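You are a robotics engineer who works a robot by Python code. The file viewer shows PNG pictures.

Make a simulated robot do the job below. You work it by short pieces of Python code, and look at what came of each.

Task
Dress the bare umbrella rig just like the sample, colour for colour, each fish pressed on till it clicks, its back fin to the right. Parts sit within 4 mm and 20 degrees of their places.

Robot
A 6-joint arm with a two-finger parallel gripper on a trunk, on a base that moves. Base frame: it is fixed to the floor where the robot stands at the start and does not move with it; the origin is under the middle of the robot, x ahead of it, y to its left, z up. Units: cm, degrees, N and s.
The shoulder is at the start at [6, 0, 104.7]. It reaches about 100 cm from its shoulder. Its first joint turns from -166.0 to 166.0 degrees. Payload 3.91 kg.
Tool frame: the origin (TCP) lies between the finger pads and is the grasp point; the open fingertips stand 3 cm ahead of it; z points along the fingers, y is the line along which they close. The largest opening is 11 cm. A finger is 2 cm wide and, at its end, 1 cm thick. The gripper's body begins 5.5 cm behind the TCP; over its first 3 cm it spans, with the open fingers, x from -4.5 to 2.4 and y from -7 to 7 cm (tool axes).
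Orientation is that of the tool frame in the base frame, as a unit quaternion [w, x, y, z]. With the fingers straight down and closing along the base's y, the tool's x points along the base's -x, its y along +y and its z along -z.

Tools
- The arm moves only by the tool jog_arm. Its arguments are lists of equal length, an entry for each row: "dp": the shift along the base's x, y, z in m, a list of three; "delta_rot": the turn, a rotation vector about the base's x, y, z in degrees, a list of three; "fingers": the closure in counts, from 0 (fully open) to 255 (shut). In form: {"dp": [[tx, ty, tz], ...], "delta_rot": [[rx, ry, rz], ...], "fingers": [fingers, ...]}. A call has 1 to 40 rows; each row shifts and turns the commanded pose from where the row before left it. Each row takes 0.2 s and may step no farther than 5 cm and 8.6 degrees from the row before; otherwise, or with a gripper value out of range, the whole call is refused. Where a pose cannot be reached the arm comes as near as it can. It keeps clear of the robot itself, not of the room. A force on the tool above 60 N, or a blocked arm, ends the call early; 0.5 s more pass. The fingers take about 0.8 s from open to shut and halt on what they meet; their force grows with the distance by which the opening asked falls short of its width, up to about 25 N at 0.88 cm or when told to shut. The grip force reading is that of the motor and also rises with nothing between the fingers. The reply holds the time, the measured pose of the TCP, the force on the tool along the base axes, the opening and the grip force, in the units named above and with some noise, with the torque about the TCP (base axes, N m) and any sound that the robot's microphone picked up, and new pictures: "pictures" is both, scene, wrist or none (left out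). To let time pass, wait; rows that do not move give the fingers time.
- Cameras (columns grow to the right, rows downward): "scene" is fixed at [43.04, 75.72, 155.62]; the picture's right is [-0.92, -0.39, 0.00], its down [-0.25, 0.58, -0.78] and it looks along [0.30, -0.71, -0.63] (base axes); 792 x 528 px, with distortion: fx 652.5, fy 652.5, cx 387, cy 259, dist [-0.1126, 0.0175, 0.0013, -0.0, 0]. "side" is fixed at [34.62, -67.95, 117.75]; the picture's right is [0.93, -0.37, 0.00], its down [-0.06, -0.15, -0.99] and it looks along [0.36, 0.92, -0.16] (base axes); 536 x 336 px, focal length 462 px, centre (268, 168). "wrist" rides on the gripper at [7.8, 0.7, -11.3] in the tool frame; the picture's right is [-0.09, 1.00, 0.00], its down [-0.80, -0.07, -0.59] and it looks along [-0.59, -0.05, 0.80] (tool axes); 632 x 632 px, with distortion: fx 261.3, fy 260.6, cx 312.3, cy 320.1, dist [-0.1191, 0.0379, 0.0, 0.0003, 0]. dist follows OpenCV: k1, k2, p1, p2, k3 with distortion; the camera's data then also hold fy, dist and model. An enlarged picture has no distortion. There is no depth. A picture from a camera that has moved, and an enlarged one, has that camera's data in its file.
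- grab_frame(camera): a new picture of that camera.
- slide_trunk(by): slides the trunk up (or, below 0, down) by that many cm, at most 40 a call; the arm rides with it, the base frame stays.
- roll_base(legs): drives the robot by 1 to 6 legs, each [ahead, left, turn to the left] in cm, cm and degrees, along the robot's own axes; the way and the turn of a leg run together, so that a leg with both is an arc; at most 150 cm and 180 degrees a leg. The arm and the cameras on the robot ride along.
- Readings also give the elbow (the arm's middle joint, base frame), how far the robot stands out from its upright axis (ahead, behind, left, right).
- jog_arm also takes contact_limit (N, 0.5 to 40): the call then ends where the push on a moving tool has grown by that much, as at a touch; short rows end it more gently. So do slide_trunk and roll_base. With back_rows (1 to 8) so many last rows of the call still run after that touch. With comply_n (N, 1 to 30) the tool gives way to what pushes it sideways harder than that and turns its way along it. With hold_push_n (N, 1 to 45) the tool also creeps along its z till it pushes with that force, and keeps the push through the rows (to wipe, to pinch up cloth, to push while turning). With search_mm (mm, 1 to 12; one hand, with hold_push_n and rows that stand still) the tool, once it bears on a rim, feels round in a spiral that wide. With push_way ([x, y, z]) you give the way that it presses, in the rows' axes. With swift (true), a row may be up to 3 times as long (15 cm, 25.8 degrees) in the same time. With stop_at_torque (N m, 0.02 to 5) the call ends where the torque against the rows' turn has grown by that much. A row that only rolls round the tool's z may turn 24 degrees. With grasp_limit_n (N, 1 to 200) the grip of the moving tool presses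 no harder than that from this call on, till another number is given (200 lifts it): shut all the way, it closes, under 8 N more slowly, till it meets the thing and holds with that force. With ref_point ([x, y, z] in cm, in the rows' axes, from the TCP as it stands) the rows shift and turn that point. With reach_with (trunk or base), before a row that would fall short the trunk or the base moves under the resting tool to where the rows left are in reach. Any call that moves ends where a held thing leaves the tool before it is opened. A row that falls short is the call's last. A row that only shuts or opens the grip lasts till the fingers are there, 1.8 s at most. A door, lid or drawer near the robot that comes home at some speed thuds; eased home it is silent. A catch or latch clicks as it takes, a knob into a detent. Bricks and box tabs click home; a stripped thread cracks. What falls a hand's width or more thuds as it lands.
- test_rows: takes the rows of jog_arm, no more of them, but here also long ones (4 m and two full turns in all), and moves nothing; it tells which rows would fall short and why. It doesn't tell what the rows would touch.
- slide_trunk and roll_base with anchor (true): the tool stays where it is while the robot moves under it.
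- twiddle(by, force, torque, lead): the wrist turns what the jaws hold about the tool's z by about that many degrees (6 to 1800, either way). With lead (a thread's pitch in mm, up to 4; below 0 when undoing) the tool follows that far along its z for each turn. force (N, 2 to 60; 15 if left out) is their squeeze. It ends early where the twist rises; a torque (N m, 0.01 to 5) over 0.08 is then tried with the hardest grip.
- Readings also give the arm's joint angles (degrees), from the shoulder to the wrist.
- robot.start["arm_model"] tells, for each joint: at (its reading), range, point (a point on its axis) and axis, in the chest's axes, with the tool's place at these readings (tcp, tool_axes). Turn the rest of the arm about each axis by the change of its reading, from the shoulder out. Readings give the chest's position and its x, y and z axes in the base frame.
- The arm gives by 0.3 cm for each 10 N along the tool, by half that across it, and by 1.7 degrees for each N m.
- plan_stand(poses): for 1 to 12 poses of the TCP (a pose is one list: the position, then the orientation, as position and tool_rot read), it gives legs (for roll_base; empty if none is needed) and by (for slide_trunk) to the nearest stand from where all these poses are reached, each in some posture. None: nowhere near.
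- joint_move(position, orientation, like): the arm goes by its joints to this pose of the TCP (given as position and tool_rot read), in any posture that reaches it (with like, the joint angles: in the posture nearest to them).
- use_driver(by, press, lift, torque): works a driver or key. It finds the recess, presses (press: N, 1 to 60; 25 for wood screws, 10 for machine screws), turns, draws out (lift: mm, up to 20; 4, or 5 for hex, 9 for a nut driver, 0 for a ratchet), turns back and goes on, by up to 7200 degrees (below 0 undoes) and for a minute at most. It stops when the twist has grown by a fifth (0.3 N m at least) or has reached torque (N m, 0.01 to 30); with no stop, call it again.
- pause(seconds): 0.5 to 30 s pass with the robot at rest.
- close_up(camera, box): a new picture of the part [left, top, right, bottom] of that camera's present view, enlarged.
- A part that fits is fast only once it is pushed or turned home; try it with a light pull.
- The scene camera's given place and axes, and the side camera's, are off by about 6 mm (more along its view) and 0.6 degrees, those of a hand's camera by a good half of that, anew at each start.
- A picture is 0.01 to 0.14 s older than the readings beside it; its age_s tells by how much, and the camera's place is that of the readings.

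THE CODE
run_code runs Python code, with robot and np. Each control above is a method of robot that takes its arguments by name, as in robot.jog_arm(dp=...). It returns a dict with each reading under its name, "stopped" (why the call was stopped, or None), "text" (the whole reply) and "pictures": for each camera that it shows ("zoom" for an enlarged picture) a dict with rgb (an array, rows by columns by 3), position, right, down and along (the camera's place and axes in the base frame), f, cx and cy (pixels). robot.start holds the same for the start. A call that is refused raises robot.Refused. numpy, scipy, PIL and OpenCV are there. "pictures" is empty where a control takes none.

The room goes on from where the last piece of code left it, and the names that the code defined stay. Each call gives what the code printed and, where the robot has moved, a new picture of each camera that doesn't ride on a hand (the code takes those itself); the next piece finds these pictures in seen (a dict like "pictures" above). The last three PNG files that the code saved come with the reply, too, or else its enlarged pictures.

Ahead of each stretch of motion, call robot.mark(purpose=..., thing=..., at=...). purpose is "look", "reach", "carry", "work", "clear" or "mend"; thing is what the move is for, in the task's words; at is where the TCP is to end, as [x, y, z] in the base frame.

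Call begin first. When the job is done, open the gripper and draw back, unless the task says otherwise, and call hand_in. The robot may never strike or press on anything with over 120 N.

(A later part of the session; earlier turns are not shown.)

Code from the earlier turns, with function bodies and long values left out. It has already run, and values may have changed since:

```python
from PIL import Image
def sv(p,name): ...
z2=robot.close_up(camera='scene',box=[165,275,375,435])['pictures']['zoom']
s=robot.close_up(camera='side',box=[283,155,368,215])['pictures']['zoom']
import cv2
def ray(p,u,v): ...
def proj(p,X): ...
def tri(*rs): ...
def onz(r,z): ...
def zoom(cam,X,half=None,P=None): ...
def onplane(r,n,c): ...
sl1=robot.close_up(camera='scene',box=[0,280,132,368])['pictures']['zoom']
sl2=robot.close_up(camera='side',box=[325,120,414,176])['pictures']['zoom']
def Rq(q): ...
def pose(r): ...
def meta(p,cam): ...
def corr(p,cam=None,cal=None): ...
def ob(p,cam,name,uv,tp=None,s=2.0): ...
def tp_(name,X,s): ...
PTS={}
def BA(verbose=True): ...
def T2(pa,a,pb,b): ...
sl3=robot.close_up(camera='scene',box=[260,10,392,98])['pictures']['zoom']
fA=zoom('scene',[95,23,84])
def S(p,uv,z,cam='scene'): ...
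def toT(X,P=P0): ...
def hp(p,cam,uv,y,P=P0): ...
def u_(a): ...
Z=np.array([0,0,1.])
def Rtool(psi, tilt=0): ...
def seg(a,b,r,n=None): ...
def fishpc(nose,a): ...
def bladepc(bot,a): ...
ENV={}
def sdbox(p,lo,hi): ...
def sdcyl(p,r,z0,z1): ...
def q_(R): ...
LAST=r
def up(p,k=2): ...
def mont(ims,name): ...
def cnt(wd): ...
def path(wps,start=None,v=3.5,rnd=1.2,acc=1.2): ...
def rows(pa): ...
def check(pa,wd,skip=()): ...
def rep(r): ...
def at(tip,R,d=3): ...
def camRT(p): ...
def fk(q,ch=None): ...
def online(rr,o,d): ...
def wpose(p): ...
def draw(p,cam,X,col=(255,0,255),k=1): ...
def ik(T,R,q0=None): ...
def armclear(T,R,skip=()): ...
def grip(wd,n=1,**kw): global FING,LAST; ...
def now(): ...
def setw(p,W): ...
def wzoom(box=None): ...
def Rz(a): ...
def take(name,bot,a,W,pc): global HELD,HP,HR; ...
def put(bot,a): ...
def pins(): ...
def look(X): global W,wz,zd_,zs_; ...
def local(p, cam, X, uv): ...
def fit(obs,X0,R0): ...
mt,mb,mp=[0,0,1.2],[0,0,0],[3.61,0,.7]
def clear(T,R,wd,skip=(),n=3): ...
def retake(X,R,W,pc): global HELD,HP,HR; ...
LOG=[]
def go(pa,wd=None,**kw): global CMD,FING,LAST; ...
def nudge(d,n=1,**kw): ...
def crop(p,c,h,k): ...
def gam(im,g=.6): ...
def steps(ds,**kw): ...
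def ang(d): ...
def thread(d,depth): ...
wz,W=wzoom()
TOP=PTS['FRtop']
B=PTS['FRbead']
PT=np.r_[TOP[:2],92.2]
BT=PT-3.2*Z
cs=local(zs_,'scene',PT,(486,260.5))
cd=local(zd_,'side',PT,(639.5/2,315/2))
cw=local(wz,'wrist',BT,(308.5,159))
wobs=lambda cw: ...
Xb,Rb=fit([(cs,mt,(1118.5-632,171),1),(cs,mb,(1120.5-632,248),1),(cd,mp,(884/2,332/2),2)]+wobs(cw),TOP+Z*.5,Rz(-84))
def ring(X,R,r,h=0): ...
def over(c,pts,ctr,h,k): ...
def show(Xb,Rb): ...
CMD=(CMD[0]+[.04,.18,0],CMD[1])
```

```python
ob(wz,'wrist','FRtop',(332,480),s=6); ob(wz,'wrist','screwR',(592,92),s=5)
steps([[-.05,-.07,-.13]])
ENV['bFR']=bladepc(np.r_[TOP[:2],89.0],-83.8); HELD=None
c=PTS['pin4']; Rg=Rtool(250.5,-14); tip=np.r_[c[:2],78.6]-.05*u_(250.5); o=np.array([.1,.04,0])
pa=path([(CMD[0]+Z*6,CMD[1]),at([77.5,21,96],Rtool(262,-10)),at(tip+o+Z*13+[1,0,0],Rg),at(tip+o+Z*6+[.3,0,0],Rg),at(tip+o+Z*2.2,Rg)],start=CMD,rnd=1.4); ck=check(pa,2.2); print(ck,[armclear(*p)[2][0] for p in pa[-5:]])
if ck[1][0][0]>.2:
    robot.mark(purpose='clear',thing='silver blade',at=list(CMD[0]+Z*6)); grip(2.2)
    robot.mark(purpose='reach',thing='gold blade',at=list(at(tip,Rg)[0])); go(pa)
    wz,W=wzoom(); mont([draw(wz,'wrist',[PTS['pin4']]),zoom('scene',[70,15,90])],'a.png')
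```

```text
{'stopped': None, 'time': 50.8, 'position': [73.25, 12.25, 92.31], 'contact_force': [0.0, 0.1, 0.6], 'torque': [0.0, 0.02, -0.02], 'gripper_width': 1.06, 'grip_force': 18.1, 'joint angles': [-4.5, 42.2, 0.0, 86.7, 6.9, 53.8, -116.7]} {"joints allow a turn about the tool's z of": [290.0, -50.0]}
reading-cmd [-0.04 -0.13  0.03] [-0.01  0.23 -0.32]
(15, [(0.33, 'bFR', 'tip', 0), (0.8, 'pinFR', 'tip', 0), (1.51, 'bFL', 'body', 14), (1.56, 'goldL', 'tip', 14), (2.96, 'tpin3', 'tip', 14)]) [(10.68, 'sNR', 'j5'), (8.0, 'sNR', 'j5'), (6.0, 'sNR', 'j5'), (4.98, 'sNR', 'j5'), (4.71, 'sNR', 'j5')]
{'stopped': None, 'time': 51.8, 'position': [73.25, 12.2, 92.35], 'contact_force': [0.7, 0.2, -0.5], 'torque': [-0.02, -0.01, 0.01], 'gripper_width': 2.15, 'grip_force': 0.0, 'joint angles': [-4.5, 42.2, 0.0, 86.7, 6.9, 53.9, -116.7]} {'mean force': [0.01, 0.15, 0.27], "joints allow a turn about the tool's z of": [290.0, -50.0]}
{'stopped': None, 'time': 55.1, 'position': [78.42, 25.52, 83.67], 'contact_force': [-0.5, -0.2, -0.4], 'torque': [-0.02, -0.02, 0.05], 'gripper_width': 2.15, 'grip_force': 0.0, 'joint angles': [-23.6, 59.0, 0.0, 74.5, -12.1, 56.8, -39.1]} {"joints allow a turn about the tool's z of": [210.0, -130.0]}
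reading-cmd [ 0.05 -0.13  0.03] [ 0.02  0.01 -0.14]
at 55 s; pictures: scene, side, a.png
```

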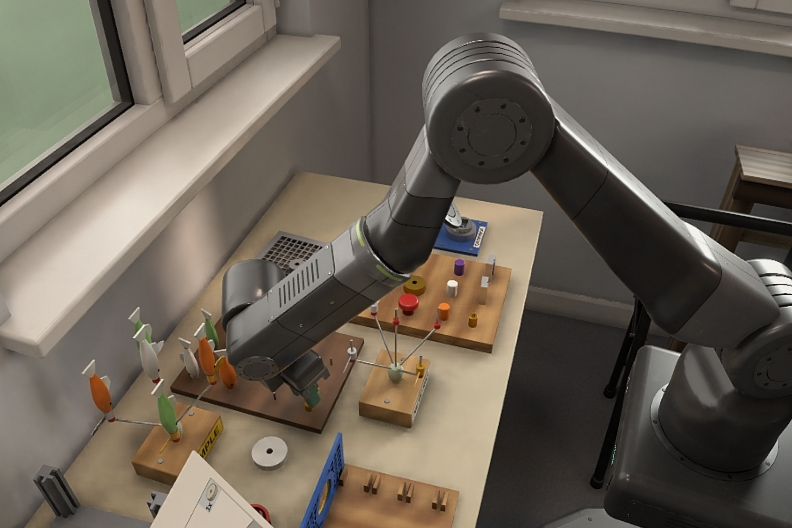

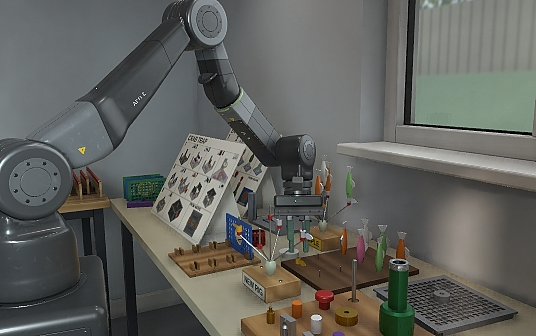

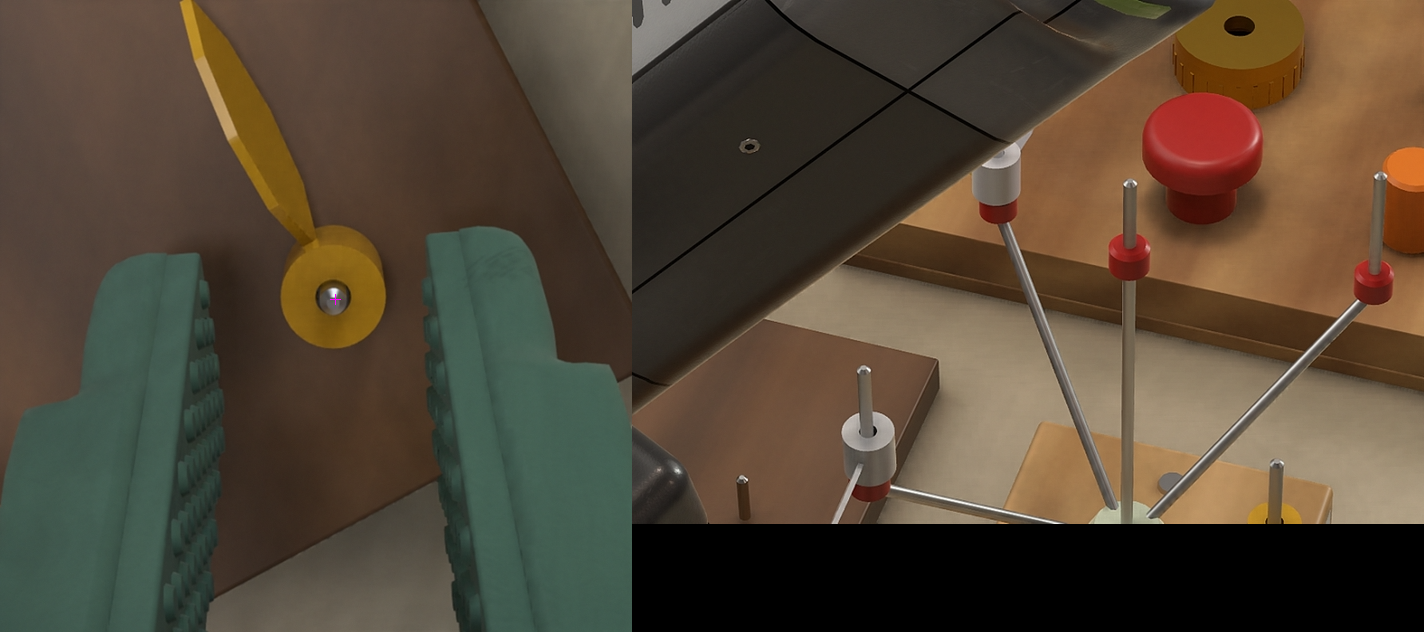

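```python
ob(wz,'wrist','pin4',(333,303),s=6)
wc_=setw(wz,CMD); c=S(wc_,(333,297),79.36,'wrist'); print(c)
tip=np.r_[c[:2],78.58]-.05*u_(250.5)
go(path([at(tip+Z*1.2,Rg),at(tip,Rg)],start=CMD,v=.6,acc=.4,rnd=.1),contact_limit=4)
if not LAST['stopped']: grip(0,grasp_limit_n=20)
wz,W=wzoom(); mont([wz,zoom('side',tip,10)],'a.png')
```

```text
[77.96 25.09 79.36]
{'stopped': None, 'time': 56.5, 'position': [78.22, 25.69, 81.46], 'contact_force': [0.9, -0.6, -0.2], 'torque': [0.0, 0.0, -0.01], 'gripper_width': 2.15, 'grip_force': 0.0, 'joint angles': [-23.9, 61.1, 0.0, 74.7, -12.4, 54.6, -38.3]} {"joints allow a turn about the tool's z of": [210.0, -130.0]}
reading-cmd [-0.05 -0.03  0.02] [-0.05  0.04 -0.17]
{'stopped': None, 'time': 57.7, 'position': [78.23, 25.65, 81.46], 'contact_force': [-0.2, 0.7, 2.2], 'torque': [-0.01, 0.0, 0.03], 'gripper_width': 1.02, 'grip_force': 18.6, 'joint angles': [-23.9, 61.2, 0.0, 74.5, -12.4, 54.8, -38.3]} {'mean force': [-0.07, -0.34, 0.45], "joints allow a turn about the tool's z of": [210.0, -130.0]}
at 58 s; pictures: scene, side, a.png
```

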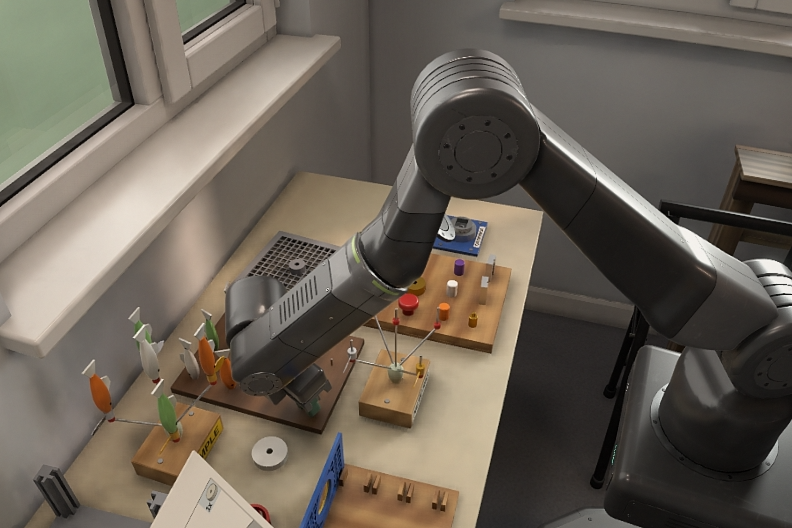

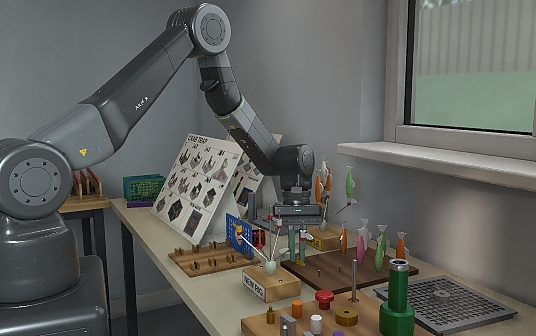

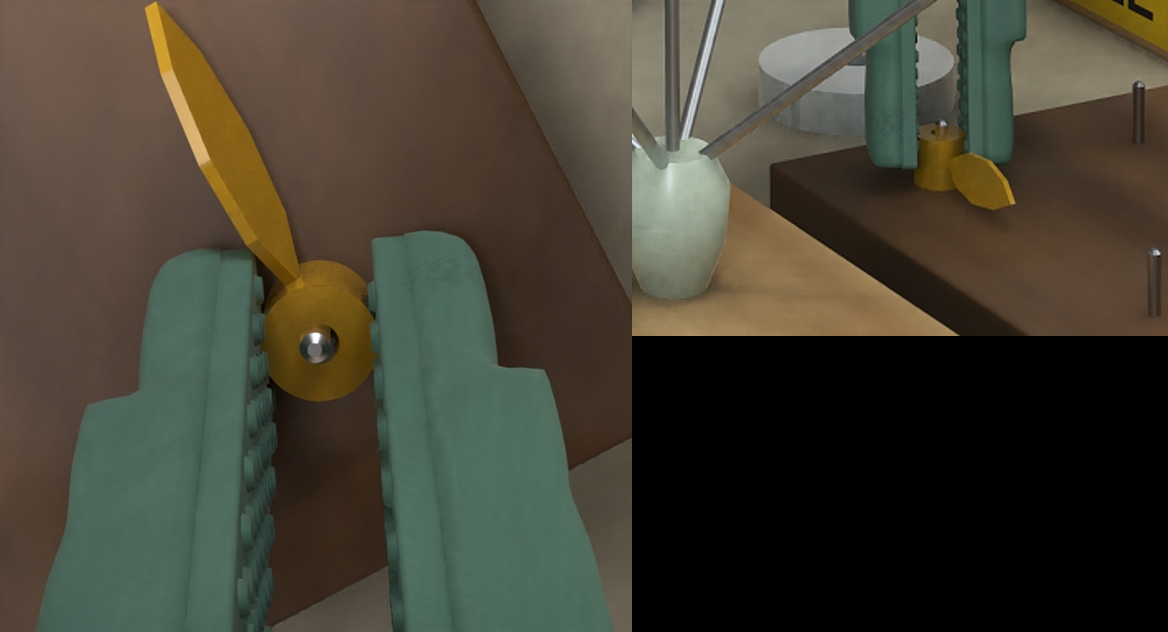

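```python
top=S(wz,(319.5,344),79.39,'wrist'); a=ang(S(wz,(151,4),78.89,'wrist')-top); print(top,a)
take('goldL',top-1.2*Z,a,W,bladepc); ENV['tpin4']=seg(np.r_[PTS['pin4'][:2],78.2],PTS['pin4'],.15)
TOP=PTS['NRtop']; B=PTS['NRbead']; PT=np.r_[TOP[:2],92.2]; BT=PT-3.2*Z
ref_s=zoom('scene',TOP,12); ref_d=zoom('side',TOP,12)
e=put(PT+Z*.4+[.05,.08,0],-83.8)
def lift(hs): return [(CMD[0]+Z*h,CMD[1]) for h in hs]
p0=lift([0,.3,.9])
pa=p0[:-1]+path([(CMD[0]+Z*4,CMD[1]),(CMD[0]+[0,0,18],CMD[1]),(e[0]+[3,3,6],e[1]),(e[0]+[0,0,3.5],e[1]),e],start=p0[-1],rnd=1.2); ck=check(pa,1.1); print(ck, clear(e[0]-Z*3.6,e[1],2.2))
robot.mark(purpose='carry',thing='gold blade',at=list(e[0]-Z*3.6))
if min(x[0] for x in ck[1] if x[1] not in('tpin4','pinNR'))>.4:
    go(pa+[pa[-1]]); look(TOP); mont([ref_s,ref_d],'c.png')
```

```text
[77.9  24.96 79.39] -87.75076540282936
in hand [-0.04  0.02  3.34]
(17, [(-0.6, 'tpin4', 'held', 0), (0.33, 'pinNR', 'held', 16), (0.33, 'tpin4', 'tip', 0), (0.83, 'pinNR', 'tip', 16), (1.53, 'bFL', 'body', 3)]) [(0.81, 'pinNR', 'tip'), (1.93, 'pinC', 'box'), (5.31, 'pinNL', 'box')]
{'stopped': None, 'time': 61.7, 'position': [63.9, 11.93, 95.97], 'contact_force': [-0.8, 0.1, 0.1], 'torque': [-0.01, 0.04, -0.03], 'gripper_width': 1.02, 'grip_force': 19.2, 'joint angles': [-14.2, 31.2, 0.0, 104.9, -15.1, 52.2, -49.5]} {"joints allow a turn about the tool's z of": [220.0, -120.0]}
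reading-cmd [-0.01 -0.17  0.1 ] [ 0.33 -0.04 -0.37]
held bottom [63.59 11.28 92.7 ] target [63.55 11.35 92.11]
at 62 s; pictures: scene, side, a.png, b.png, c.png
```

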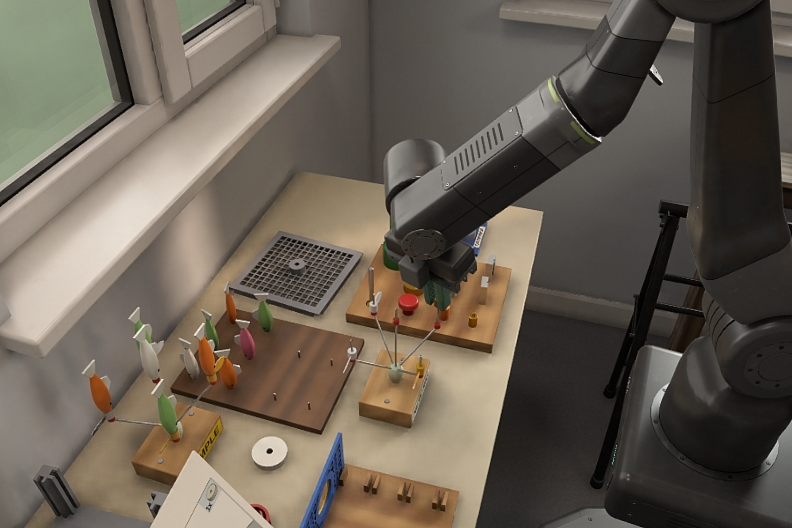

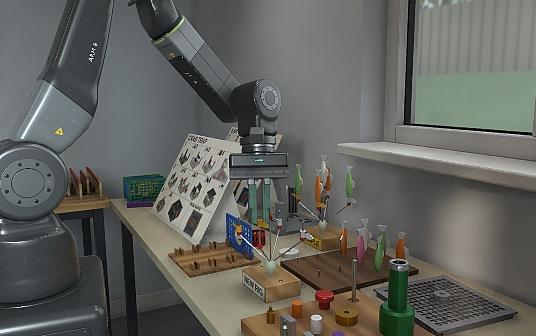

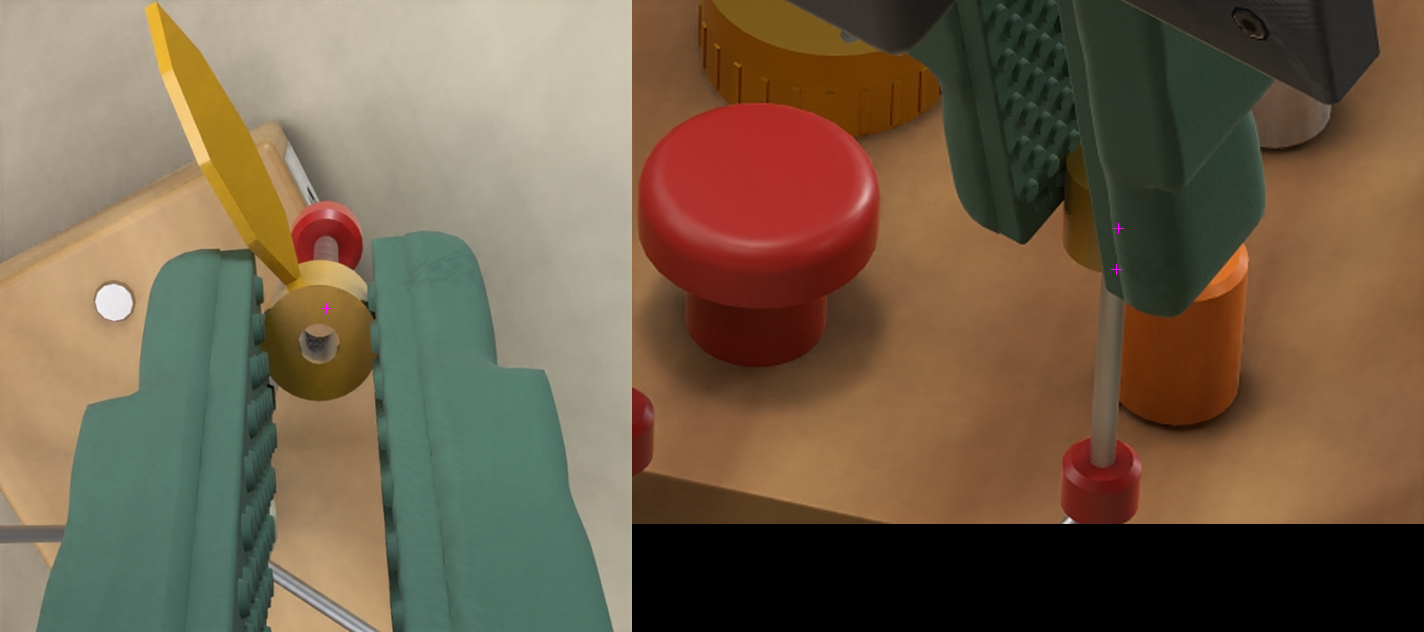

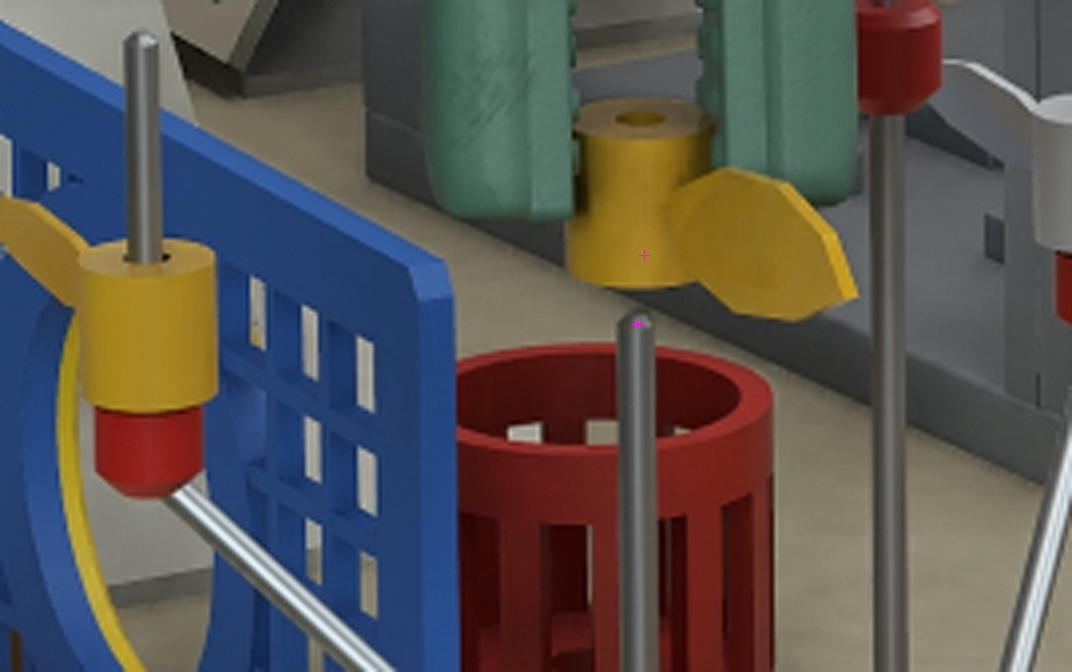

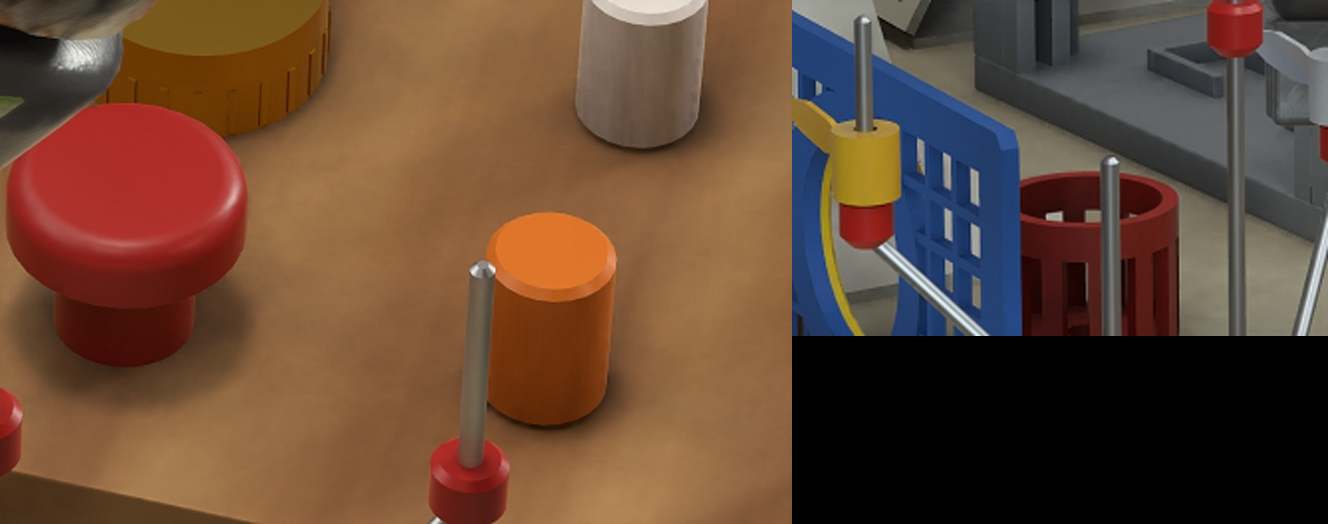

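```python
cs=local(zs_,'scene',PT,(482,265)); cd=local(zd_,'side',PT,(636/2,313/2)); cw=local(wz,'wrist',BT,(326,247.5))
wobs=lambda cw:[(cw,mt,(319.5,343.5),1),(cw,mb,(318.5,313),1),(cw,mp,(151,4),1)]
Xb,Rb=fit([(cd,mt,(640/2,119/2),2),(cd,mb,(641/2,269/2),2),(cd,mp,(852/2,298/2),2)]+wobs(cw),TOP+Z*.5,Rz(-84))
print(Xb-PT); show(Xb,Rb)
ob(wz,'wrist','screwR',(114,302),s=5)
```

```text
fit [63.6  11.34 92.56] axis [0.006, 0.0, 1.0] yaw -84.11151386760098 res [ 1.  2.  1. -1.  1. -1.  1. -0.  3.  1.  1. -1.]
[ 0.05 -0.01  0.36]
at 62 s; pictures: a.png
```

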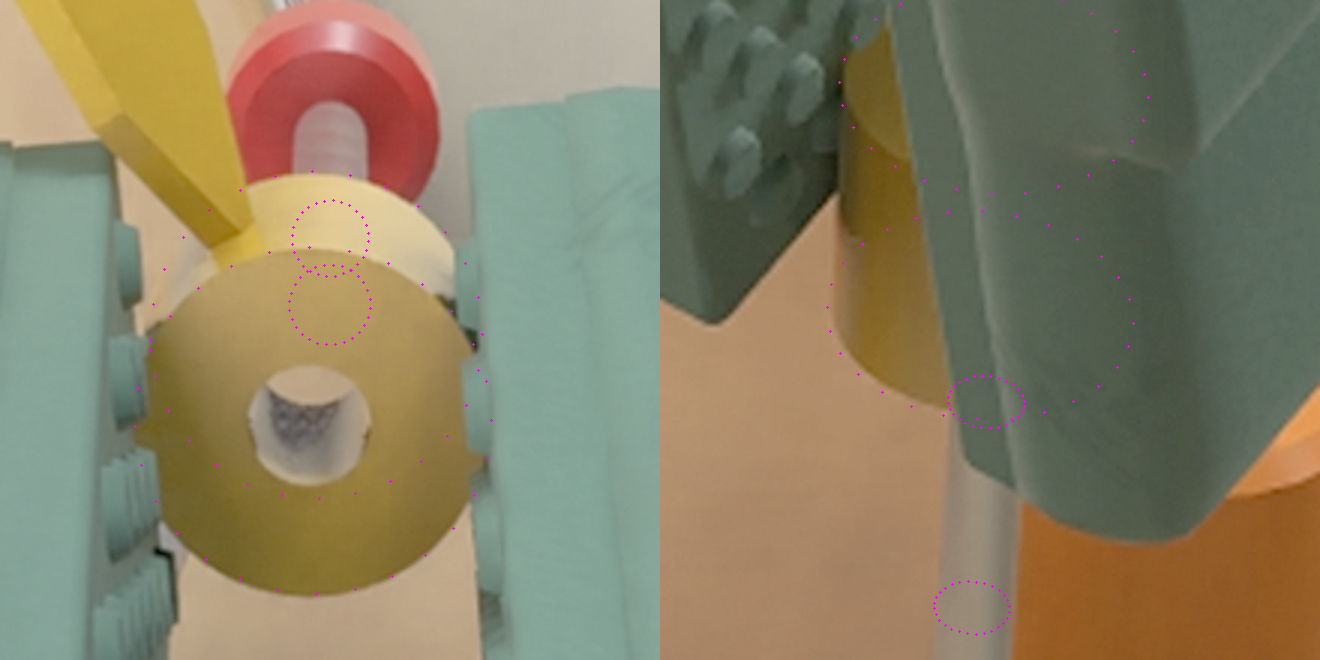

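```python
steps([[-.035,.01,-.15],[0,0,-.12],[0,0,-.12],[0,0,-.18],[0,0,-.3]]+[[0,0,-.445]]*6,contact_limit=5); look(B+Z*2)
```

```text
{'stopped': None, 'time': 64.3, 'position': [63.79, 12.01, 92.32], 'contact_force': [0.3, -0.5, -0.2], 'torque': [-0.01, -0.02, 0.0], 'gripper_width': 1.02, 'grip_force': 18.4, 'joint angles': [-14.2, 35.4, 0.0, 106.7, -16.5, 46.4, -47.3]} {"joints allow a turn about the tool's z of": [220.0, -120.0]}
reading-cmd [-0.02 -0.19  0.03] [ 0.3   0.   -0.41]
held bottom [63.54 11.26 89.09] target [63.57 11.36 90.6 ]
at 64 s; pictures: scene, side, a.png, b.png
```

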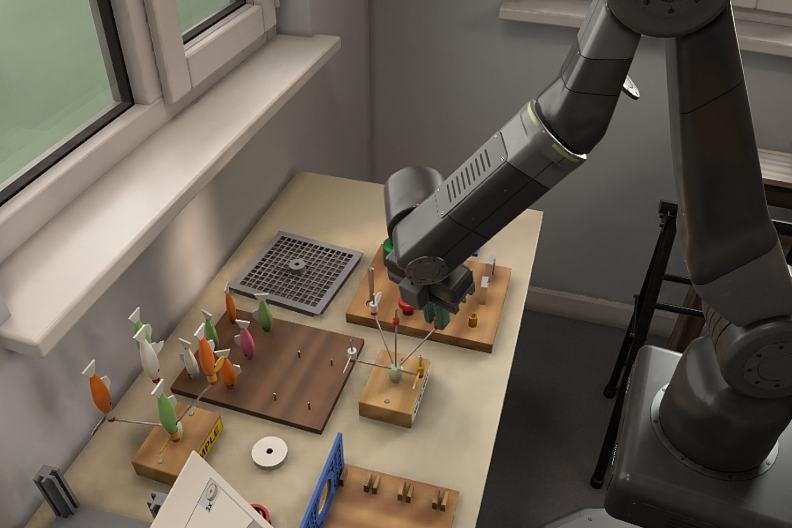

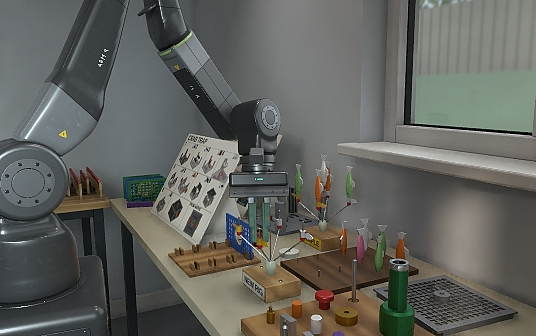

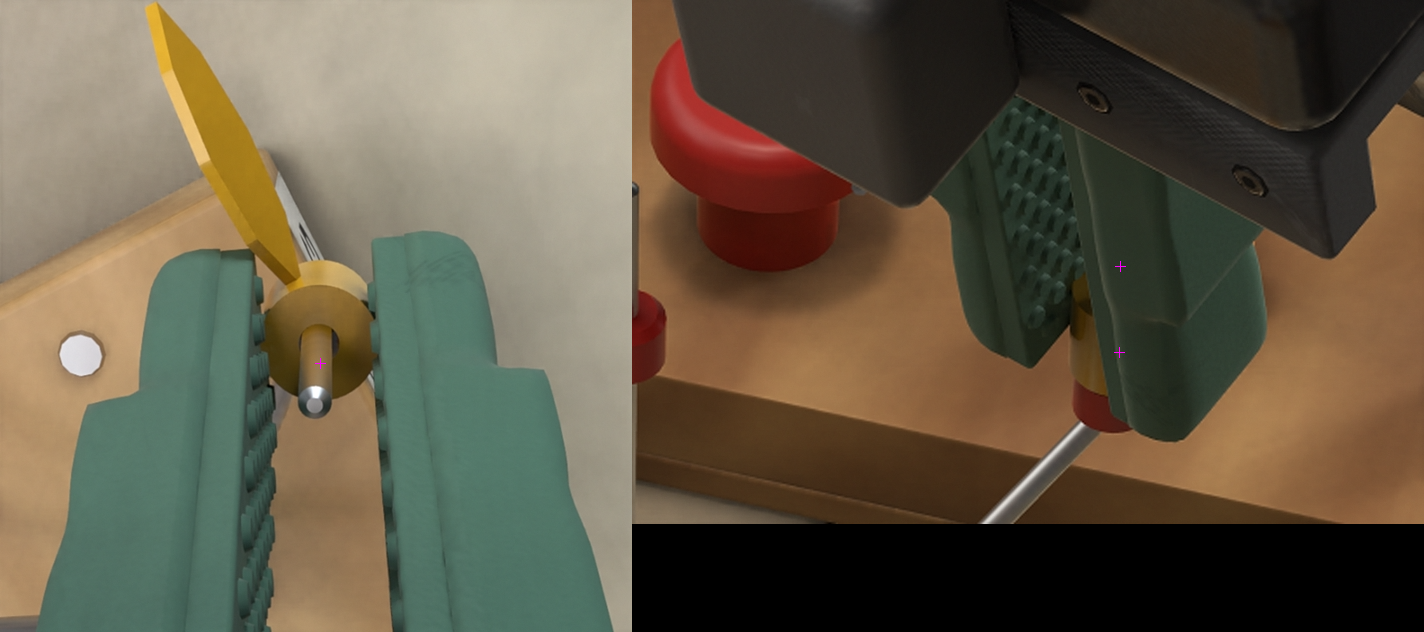

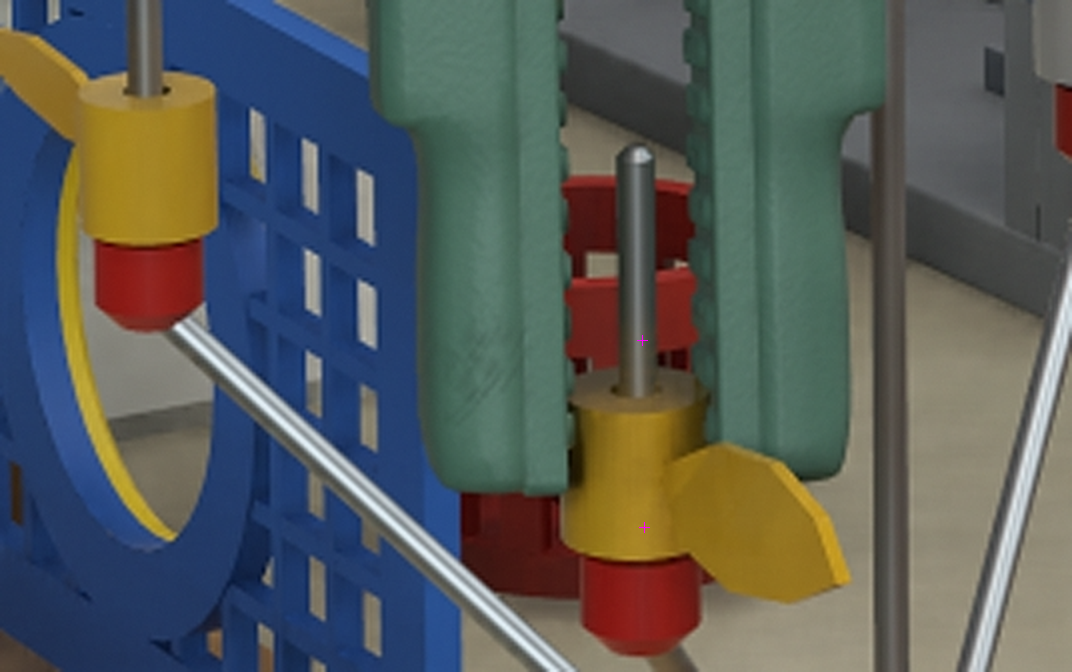

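```python
ob(wz,'wrist','NRtop',(314.5,404),s=6); ob(wz,'wrist','screwR',(81,355),s=5)
ENV['bNR']=bladepc(np.r_[TOP[:2],89.0],-83.8); HELD=None
BA(False); print({k:PTS[k] for k in ['NLtop','NRtop','FLtop','FRtop','Ctop','Cbead','silL','pin4']}); pins()
f1=zoom('side',[92,21,82.5],8); f2=zoom('side',[97,17,82.5],8); f3=zoom('scene',[94,20,83],5)
up(f1).save('a.png'); up(f2).save('b.png'); sv(f3,'c.png')
```

```text
rms 0.42026539658779427 {'scene': array([-0.61,  0.1 ,  0.67,  0.02, -0.3 , -0.24]), 'side': array([-0.39,  0.17,  0.27,  0.03, -0.22,  0.57]), 'wrist': array([-0.25,  0.27, -0.12,  0.01, -0.12,  0.09])}
{'NLtop': array([62.55, 20.89, 92.15]), 'NRtop': array([63.56, 11.34, 92.11]), 'FLtop': array([72.04, 21.88, 92.13]), 'FRtop': array([73.06, 12.38, 92.13]), 'Ctop': array([67.81, 16.62, 94.9 ]), 'Cbead': array([67.81, 16.67, 92.57]), 'silL': array([84.06, 26.12, 79.39]), 'pin4': array([77.98, 24.95, 79.65])}
at 64 s; pictures: a.png, b.png, c.png
```

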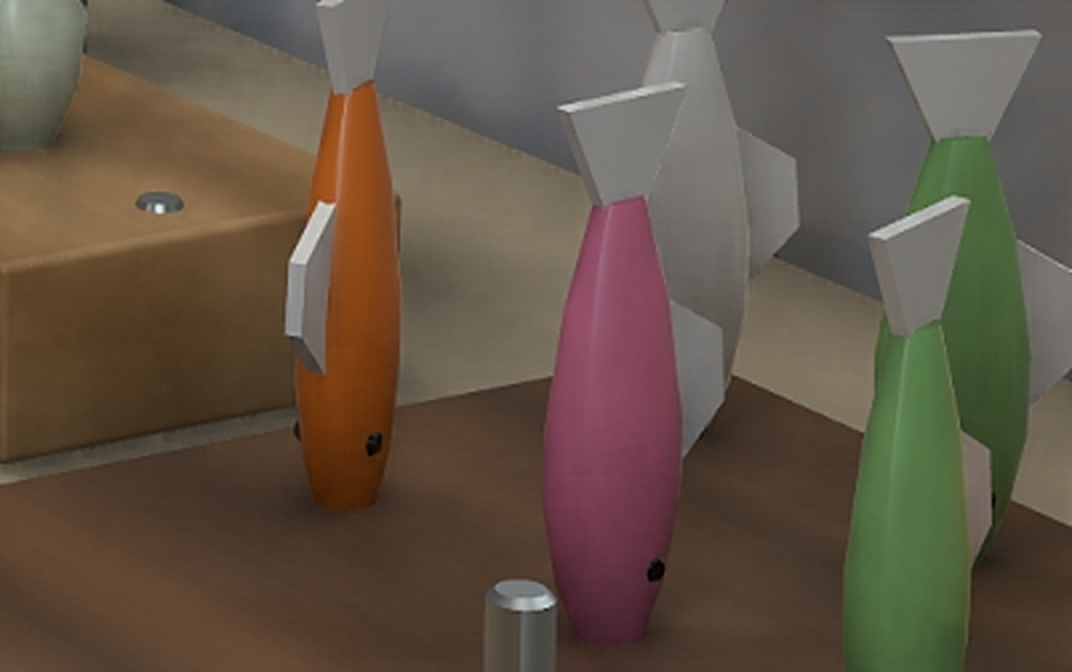

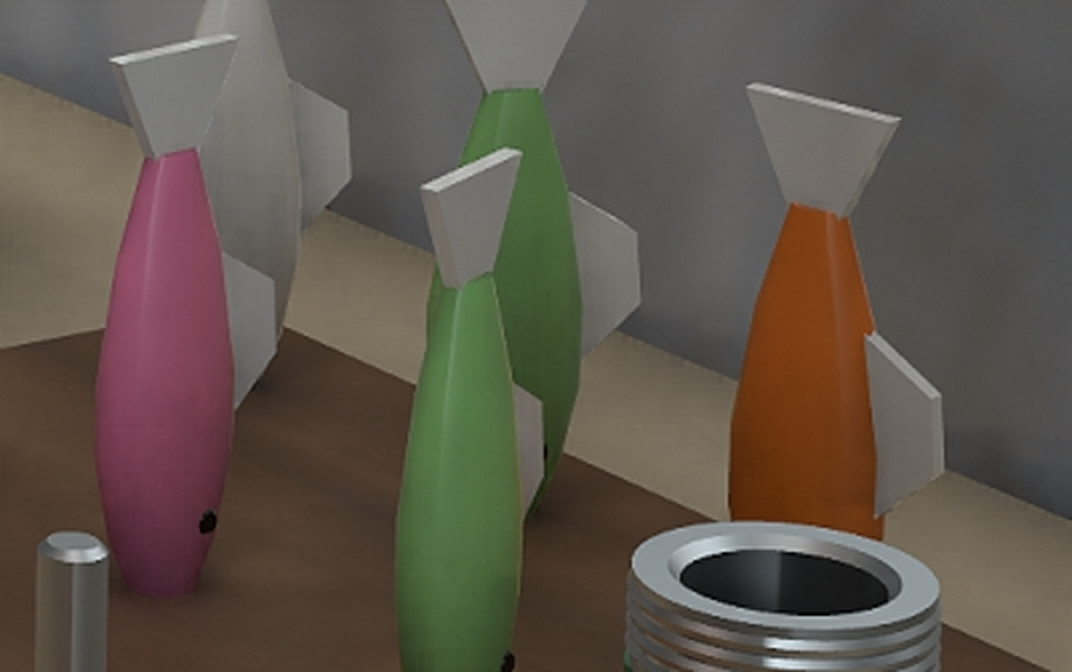

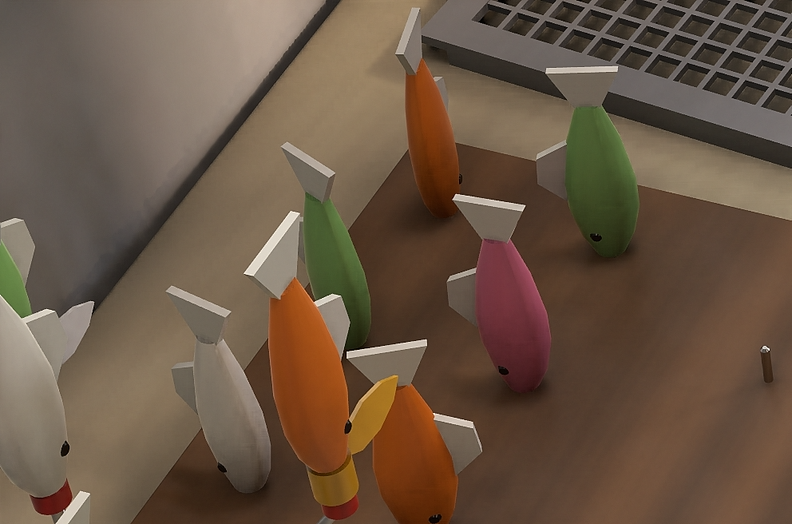

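```python
FH=[0,1,2.2,3.4,5,6.6]; FA=[.5,.9,1.17,1.2,.92,.45]; FB=[.48,.68,.8,.8,.6,.22]
def fishpc(nose,a):
    n=np.array(nose,float);f=u_(a);g=u_(a+90);L=[]
    t=np.linspace(0,2*np.pi,12,endpoint=False)[:,None]
    for h in np.linspace(0,6.6,13): L.append(np.c_[n+Z*h+np.interp(h,FH,FA)*np.cos(t)*f+np.interp(h,FH,FB)*np.sin(t)*g,np.full(12,.03)])
    L+=[seg(n+Z*8.1-f*1.1,n+Z*8.1+f*1.1,.13,7),seg(n+Z*8.1-f*1.1,n+Z*6.6-f*.35,.13,5),seg(n+Z*8.1+f*1.1,n+Z*6.6+f*.35,.13,5)]
    L+=[seg(n+Z*5+f*.8,n+Z*4.35+f*2,.13,5),seg(n+Z*4.35+f*2,n+Z*3.3+f*2,.13,5),seg(n+Z*3.3+f*2,n+Z*2.5+f*1.1,.13,5)]
    return np.vstack(L)
FISH={}
for k,(a,b,p,a2,b2) in {'greenN':((618,67.5),(546,69.5),f2,(428,188),(515,151)),'orF':((399,54),(416,9),f2,(750,85),(898,119)),'greenF':((333,174),(284,145),f1,(890,39),(1039,33)),'pink':((524,207),(454,197),f1,(564,108),(682,85))}.items():
    A=T2(f3,a,p,np.array(a2)/2); B_=T2(f3,b,p,np.array(b2)/2); FISH[k]=((A[0]+B_[0])/2,ang(B_[0]-A[0])); print(k,FISH[k],A[1],B_[1],np.linalg.norm(A[0]-B_[0]))
zt=np.mean([v[0][2] for v in FISH.values()])
for k,(a,b) in {'white':((230,314),(168,288)),'orN':((348,354),(427,342))}.items():
    A,B_=S(f3,a,zt),S(f3,b,zt); FISH[k]=((A+B_)/2,ang(B_-A)); print(k,FISH[k])
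for k,(c,a) in FISH.items(): ENV[k]=fishpc([c[0],c[1],78.19],a)
sNR=T2(z2,(215,347),s,(453/2,600/2))[0]; print(sNR,T2(fA,(496,360),s,(549/2,579/2)),T2(fA,(135,271),s,(897/2,527/2)))
dS=sNR[:2]-PTS['NRbead'][:2]
for k,ba in {'NR':-84,'NL':96,'FL':96,'FR':-84}.items():
    xy=PTS[k+'bead'][:2]+dS; ENV['s'+k]=np.vstack([fishpc([*xy,90.22],-84),bladepc([*xy,89.1],ba),seg([*xy,88.6],[*(PTS['Cbead'][:2]+dS),83],.15),[[*xy,88.6,.55]]])
ENV['sC']=fishpc([*(PTS['Cbead'][:2]+dS),93],-84)
a=T2(sl1,(222,368),sl2,(867-792,145))[0]; b=S(sl3,(480,166),a[2]); print('sill',a,b,S(sl1,(272,450),100.15),S(sl1,(708,0),100.15))
def grasp(nose,psi,tilt,h=2.8,dep=.9,off=0):
    R=Rtool(psi,tilt); return (np.array(nose,float)+Z*h+off*u_(psi)-(3-dep)*R[:,2],R)
def nose(k): return np.r_[FISH[k][0][:2],78.19]
def ev(k,psi,tilt,gone,h=2.8,dep=.9,off=0,wd=2.8):
    T,R=grasp(nose(k),psi,tilt,h,dep,off); sk=[k]+gone+['pinNL','pinNR','bNL','bNR','tube','blue']
    return sorted(clear(T,R,wd,sk,2)+clear(T+Z*1.2,R,wd,sk,1)+clear(T+Z*2.4,R,wd,sk,1))[:3],armclear(T,R,sk)
for k,gone,psis,tilts in [('orN',[],[216,200,232],[20,25,30,35,40]),('white',['orN','greenF'],[176,190,200],[10,15,20,25,30,35])]:
    for psi in psis:
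        for tilt in tilts: print(k,psi,tilt,*ev(k,psi,tilt,gone))
```

```text
greenN (array([92.09, 13.49, 86.25]), np.float64(25.078711312850505)) [0. 0.] [0.01 0.01] 2.31266161159264
orF (array([98.35, 14.14, 86.22]), np.float64(-68.90789560183477)) [0. 0.] [0.04 0.04] 2.296523050851106
greenF (array([97.72, 20.47, 86.23]), np.float64(-13.230078685260356)) [0.01 0.01] [0.02 0.02] 2.2913584347249083
pink (array([91.48, 19.86, 86.24]), np.float64(10.95006466895143)) [0.01 0.01] [0.01 0.01] 2.3002480996203585
white (array([97.08, 26.82, 86.24]), np.float64(-3.475138892776124))
orN (array([90.84, 26.19, 86.24]), np.float64(-144.62574454789632))
[87.28 33.   88.41] (array([87.72, 29.41, 89.67]), array([0.04, 0.04])) (array([97.21, 30.42, 89.68]), array([0.04, 0.04]))
sill [ 99.97  45.84 102.75] [110.33 -52.36 102.75] [ 99.92  45.72 100.15] [101.54  31.03 100.15]
orN 216 20 [(-0.1, 'sNR', 'body'), (-0.01, 'sNR', 'body'), (0.94, 'sNR', 'body')] (array([-14.,  62.,  -0.,  65.,  13.,  35., -31.]), np.float64(0.0), [(3.12, 'sNR', 'cap'), (7.04, 'sC', 'cap')])
orN 216 25 [(0.36, 'sNR', 'body'), (0.62, 'sNR', 'body'), (0.79, 'pink', 'body')] (array([-14.,  61.,  -0.,  67.,  19.,  29., -38.]), np.float64(0.0), [(3.72, 'sNR', 'cap'), (8.37, 'sC', 'cap')])
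orN 216 30 [(0.68, 'pink', 'body'), (0.95, 'sNR', 'body'), (1.32, 'sNR', 'body')] (array([-12.,  61.,  -0.,  69.,  29.,  25., -47.]), np.float64(0.0), [(4.39, 'sNR', 'cap'), (8.3, 'pinFR', 'j5')])
orN 216 35 [(0.62, 'pink', 'body'), (1.6, 'pink', 'body'), (1.97, 'sNR', 'body')] (array([-11.,  61.,  -0.,  70.,  41.,  22., -60.]), np.float64(0.0), [(5.45, 'sNR', 'cap'), (6.75, 'pinFL', 'j5')])
orN 216 40 [(0.61, 'pink', 'body'), (1.53, 'pink', 'body'), (1.97, 'pink', 'fing')] (array([ -9.,  61.,  -0.,  71.,  57.,  20., -77.]), np.float64(0.0), [(4.9, 'pinFL', 'j5'), (5.86, 'bFL', 'j5')])
orN 200 20 [(-1.24, 'sNR', 'body'), (-0.69, 'sNR', 'body'), (-0.05, 'sNR', 'body')] (array([-17.,  62.,  -0.,  68.,   2.,  30.,  -5.]), np.float64(0.0), [(3.43, 'sNR', 'cap'), (7.73, 'sC', 'cap')])
orN 200 25 [(-0.56, 'sNR', 'body'), (-0.48, 'sNR', 'body'), (0.45, 'sNR', 'body')] (array([-16.,  61.,  -0.,  72.,   4.,  22.,  -7.]), np.float64(0.0), [(4.56, 'sNR', 'cap'), (8.8, 'sNL', 'cap')])
orN 200 30 [(-0.05, 'sNR', 'body'), (0.23, 'sNR', 'body'), (0.67, 'sNR', 'body')] (array([-16.,  61.,   0.,  75.,   7.,  15., -10.]), np.float64(0.0), [(5.63, 'sNR', 'cap'), (7.4, 'pinFL', 'j5')])
orN 200 35 [(0.39, 'sNR', 'body'), (0.87, 'sNR', 'body'), (0.93, 'sNR', 'body')] (array([-16.,  60.,   0.,  76.,  16.,   9., -19.]), np.float64(0.0), [(5.53, 'pinFL', 'j5'), (6.19, 'sNR', 'cap')])
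orN 200 40 [(0.44, 'bFL', 'cam'), (0.64, 'pinFL', 'cam'), (1.51, 'pinFL', 'cam')] (array([-14.,  60.,   0.,  76.,  40.,   6., -44.]), np.float64(0.0), [(2.91, 'pinFL', 'j5'), (4.25, 'bFL', 'j5')])
orN 232 20 [(0.82, 'pink', 'body'), (0.91, 'sNR', 'body'), (1.08, 'sNR', 'body')] (array([-12.,  63.,   0.,  61.,  19.,  41., -52.]), np.float64(0.0), [(3.4, 'sNR', 'cap'), (7.33, 'sC', 'cap')])
orN 232 25 [(0.39, 'pink', 'body'), (1.55, 'sNR', 'body'), (1.77, 'sNR', 'body')] (array([-11.,  63.,   0.,  63.,  27.,  38., -60.]), np.float64(0.0), [(4.34, 'sNR', 'cap'), (8.97, 'sC', 'cap')])
orN 232 30 [(0.07, 'pink', 'body'), (1.14, 'pink', 'body'), (1.94, 'pink', 'fing')] (array([ -9.,  62.,  -0.,  64.,  36.,  36., -69.]), np.float64(0.0), [(5.64, 'sNR', 'cap'), (8.77, 'pinFR', 'j5')])
orN 232 35 [(-0.08, 'pink', 'body'), (0.9, 'pink', 'body'), (1.63, 'pink', 'fing')] (array([ -8.,  62.,   0.,  65.,  45.,  34., -78.]), np.float64(0.0), [(7.13, 'pinFR', 'j5'), (7.24, 'sNR', 'cap')])
orN 232 40 [(-0.18, 'pink', 'body'), (0.58, 'pink', 'fb'), (1.26, 'pink', 'fb')] (array([ -6.,  63.,  -0.,  66.,  56.,  34., -89.]), np.float64(0.0), [(5.71, 'pinFR', 'j5'), (6.9, 'bFR', 'j5')])
white 176 10 [(-1.23, 'sFR', 'body'), (-0.57, 'sFR', 'body'), (-0.51, 'sFR', 'body')] (array([-17.,  72.,   0.,  43.,  -4.,  55.,  23.]), np.float64(0.0), [(-0.11, 'sC', 'cap'), (1.45, 'sNR', 'fore')])
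white 176 15 [(-0.78, 'sFR', 'body'), (-0.46, 'sFR', 'body'), (-0.31, 'sFR', 'body')] (array([-18.,  70.,  -0.,  49.,  -7.,  47.,  26.]), np.float64(0.0), [(0.08, 'sNR', 'cap'), (0.3, 'sC', 'cap')])
white 176 20 [(-0.3, 'sFR', 'body'), (-0.18, 'sFR', 'body'), (0.33, 'sFR', 'body')] (array([-18.,  69.,   0.,  55., -12.,  39.,  30.]), np.float64(0.0), [(-0.97, 'sNR', 'cap'), (2.45, 'sC', 'cap')])
white 176 25 [(0.32, 'sFR', 'body'), (0.52, 'sFR', 'body'), (0.67, 'sFR', 'body')] (array([-19.,  68.,  -0.,  60., -19.,  30.,  37.]), np.float64(0.0), [(-0.75, 'sNR', 'cap'), (3.62, 'sNL', 'cap')])
white 176 30 [(0.1, 'sNR', 'collar'), (0.4, 'sNR', 'collar'), (0.74, 'sNR', 'collar')] (array([-19.,  67.,   0.,  66., -31.,  22.,  49.]), np.float64(0.0), [(-0.15, 'sNR', 'j5'), (5.47, 'sNL', 'cap')])
white 176 35 [(-0.35, 'sNR', 'collar'), (-0.18, 'sNR', 'collar'), (0.06, 'sNR', 'collar')] (array([-17.,  67.,  -0.,  72., -57.,  14.,  74.]), np.float64(0.0), [(1.07, 'sNR', 'j5'), (5.35, 'bFL', 'fore')])
white 190 10 [(-0.36, 'sFR', 'body'), (-0.33, 'sFR', 'body'), (0.04, 'sFR', 'body')] (array([-16.,  72.,   0.,  43.,  -1.,  55.,   7.]), np.float64(0.0), [(0.79, 'sC', 'cap'), (1.83, 'sNR', 'fore')])
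white 190 15 [(0.24, 'sFR', 'body'), (0.37, 'sFR', 'body'), (0.71, 'sFR', 'body')] (array([-17.,  70.,  -0.,  49.,  -2.,  46.,   8.]), np.float64(0.0), [(0.62, 'sC', 'cap'), (0.69, 'sNR', 'cap')])
white 190 20 [(0.93, 'sFR', 'body'), (1.05, 'sFR', 'body'), (1.17, 'pink', 'body')] (array([-17.,  68.,   0.,  54.,  -4.,  38.,   9.]), np.float64(0.0), [(-0.27, 'sNR', 'cap'), (2.11, 'sC', 'cap')])
white 190 25 [(0.53, 'pink', 'body'), (1.28, 'sNR', 'body'), (1.45, 'sNR', 'body')] (array([-17.,  67.,   0.,  59.,  -6.,  29.,  11.]), np.float64(0.0), [(-0.4, 'sNR', 'cap'), (4.17, 'sC', 'cap')])
white 190 30 [(0.15, 'pink', 'body'), (0.46, 'sNR', 'body'), (0.68, 'sNR', 'body')] (array([-17.,  66.,   0.,  64., -10.,  20.,  15.]), np.float64(0.0), [(0.63, 'sNR', 'cap'), (5.95, 'sNL', 'cap')])
white 190 35 [(-0.25, 'sNR', 'body'), (0.07, 'sNR', 'body'), (0.14, 'pink', 'body')] (array([-17.,  66.,  -0.,  69., -21.,  11.,  26.]), np.float64(0.0), [(2.19, 'sNR', 'j5'), (7.38, 'sNL', 'cap')])
white 200 10 [(0.31, 'sFR', 'body'), (0.35, 'sFR', 'body'), (0.82, 'sFR', 'body')] (array([-16.,  72.,  -0.,  43.,   1.,  55.,  -5.]), np.float64(0.0), [(1.44, 'sC', 'cap'), (2.23, 'sNR', 'fore')])
white 200 15 [(0.94, 'sFR', 'body'), (1.07, 'sFR', 'body'), (1.43, 'sFR', 'body')] (array([-16.,  70.,   0.,  48.,   2.,  47.,  -5.]), np.float64(0.0), [(1.26, 'sNR', 'fore'), (1.62, 'sC', 'cap')])
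white 200 20 [(1.51, 'sFR', 'box'), (1.6, 'sFR', 'body'), (1.87, 'sNR', 'body')] (array([-16.,  68.,   0.,  53.,   2.,  39.,  -6.]), np.float64(0.0), [(0.5, 'sNR', 'cap'), (2.4, 'sC', 'cap')])
white 200 25 [(1.08, 'sNR', 'body'), (1.23, 'pink', 'body'), (1.47, 'sNR', 'body')] (array([-15.,  67.,   0.,  57.,   4.,  31.,  -7.]), np.float64(0.0), [(0.07, 'sNR', 'cap'), (3.66, 'sC', 'cap')])
white 200 30 [(0.11, 'sNR', 'body'), (0.55, 'pink', 'body'), (0.7, 'sNR', 'body')] (array([-15.,  66.,  -0.,  61.,   6.,  23., -10.]), np.float64(0.0), [(0.28, 'sNR', 'cap'), (5.0, 'sC', 'cap')])
white 200 35 [(-0.14, 'pink', 'body'), (-0.03, 'sNR', 'body'), (-0.03, 'sNR', 'body')] (array([-15.,  65.,   0.,  64.,  10.,  16., -14.]), np.float64(0.0), [(0.82, 'sNR', 'cap'), (6.2, 'sC', 'cap')])
at 64 s; pictures: none, as the robot has not moved
```

```python
ENV['sill']=np.vstack([seg([99.85,45.9,z],[110.6,-53,z],0,300) for z in (100.1,101,102,103)])
k='greenN'; psi=FISH[k][1]+180; o=np.array([.15,.05,0]); G=grasp(nose(k)+o,psi,10,2.8,1.0); print(ev(k,psi,10,[],dep=1,wd=3))
pa=path([(CMD[0]+Z*8,CMD[1]),(np.array([74,10,101.5]),Rtool(235,-5)),(G[0]+Z*13+[-2,0,0],G[1]),(G[0]+Z*8,G[1]),(G[0]+Z*3,G[1])],start=CMD,rnd=1.5); ck=check(pa,3); print(ck)
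if ck[1][0][0]>.3:
    robot.mark(purpose='clear',thing='gold blade',at=list(CMD[0]+Z*8)); grip(3)
    robot.mark(purpose='reach',thing='green fish',at=list(G[0])); go(pa)
    wz,W=wzoom([231,200,381,350]); n=nose(k); f=u_(FISH[k][1])
    mont([draw(wz,'wrist',[n,n+Z*8.05-f*1.15,n+Z*6.6-f*.45,n+Z*2.2-f*1.17]),zoom('scene',n+Z*4)],'a.png'); mont([zoom('scene',[68,16,89],5),zoom('side',[68,16,89],5)],'b.png')
```

```text
([(2.34, 'pink', 'body'), (2.74, 'pink', 'tip'), (2.84, 'pink', 'tip')], (array([ -5.,  65.,  -0.,  59.,   5.,  47., -23.]), np.float64(0.0), [(9.75, 'sNR', 'cap'), (10.43, 'sill', 'j5')]))
(17, [(0.85, 'greenN', 'tip', 16), (0.87, 'bNR', 'tip', 0), (1.3, 'pinNR', 'tip', 0), (2.2, 'pinC', 'box', 0), (2.9, 'pink', 'tip', 16)])
{'stopped': None, 'time': 65.1, 'position': [63.76, 12.05, 92.31], 'contact_force': [0.7, 0.1, -0.1], 'torque': [0.01, -0.01, 0.01], 'gripper_width': 3.05, 'grip_force': 0.0, 'joint angles': [-14.3, 35.5, 0.0, 106.7, -16.5, 46.5, -47.3]} {'mean force': [0.05, -0.1, 0.15], "joints allow a turn about the tool's z of": [220.0, -120.0]}
{'stopped': None, 'time': 68.8, 'position': [91.86, 13.35, 86.01], 'contact_force': [0.2, 0.8, 0.1], 'torque': [0.03, 0.03, 0.01], 'gripper_width': 3.05, 'grip_force': 0.2, 'joint angles': [-4.8, 61.8, 0.0, 58.6, 4.8, 50.1, -22.9]} {"joints allow a turn about the tool's z of": [190.0, -150.0]}
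reading-cmd [-0.08 -0.07  0.1 ] [ 0.17  0.05 -0.15]
at 69 s; pictures: scene, side, a.png, b.png
```

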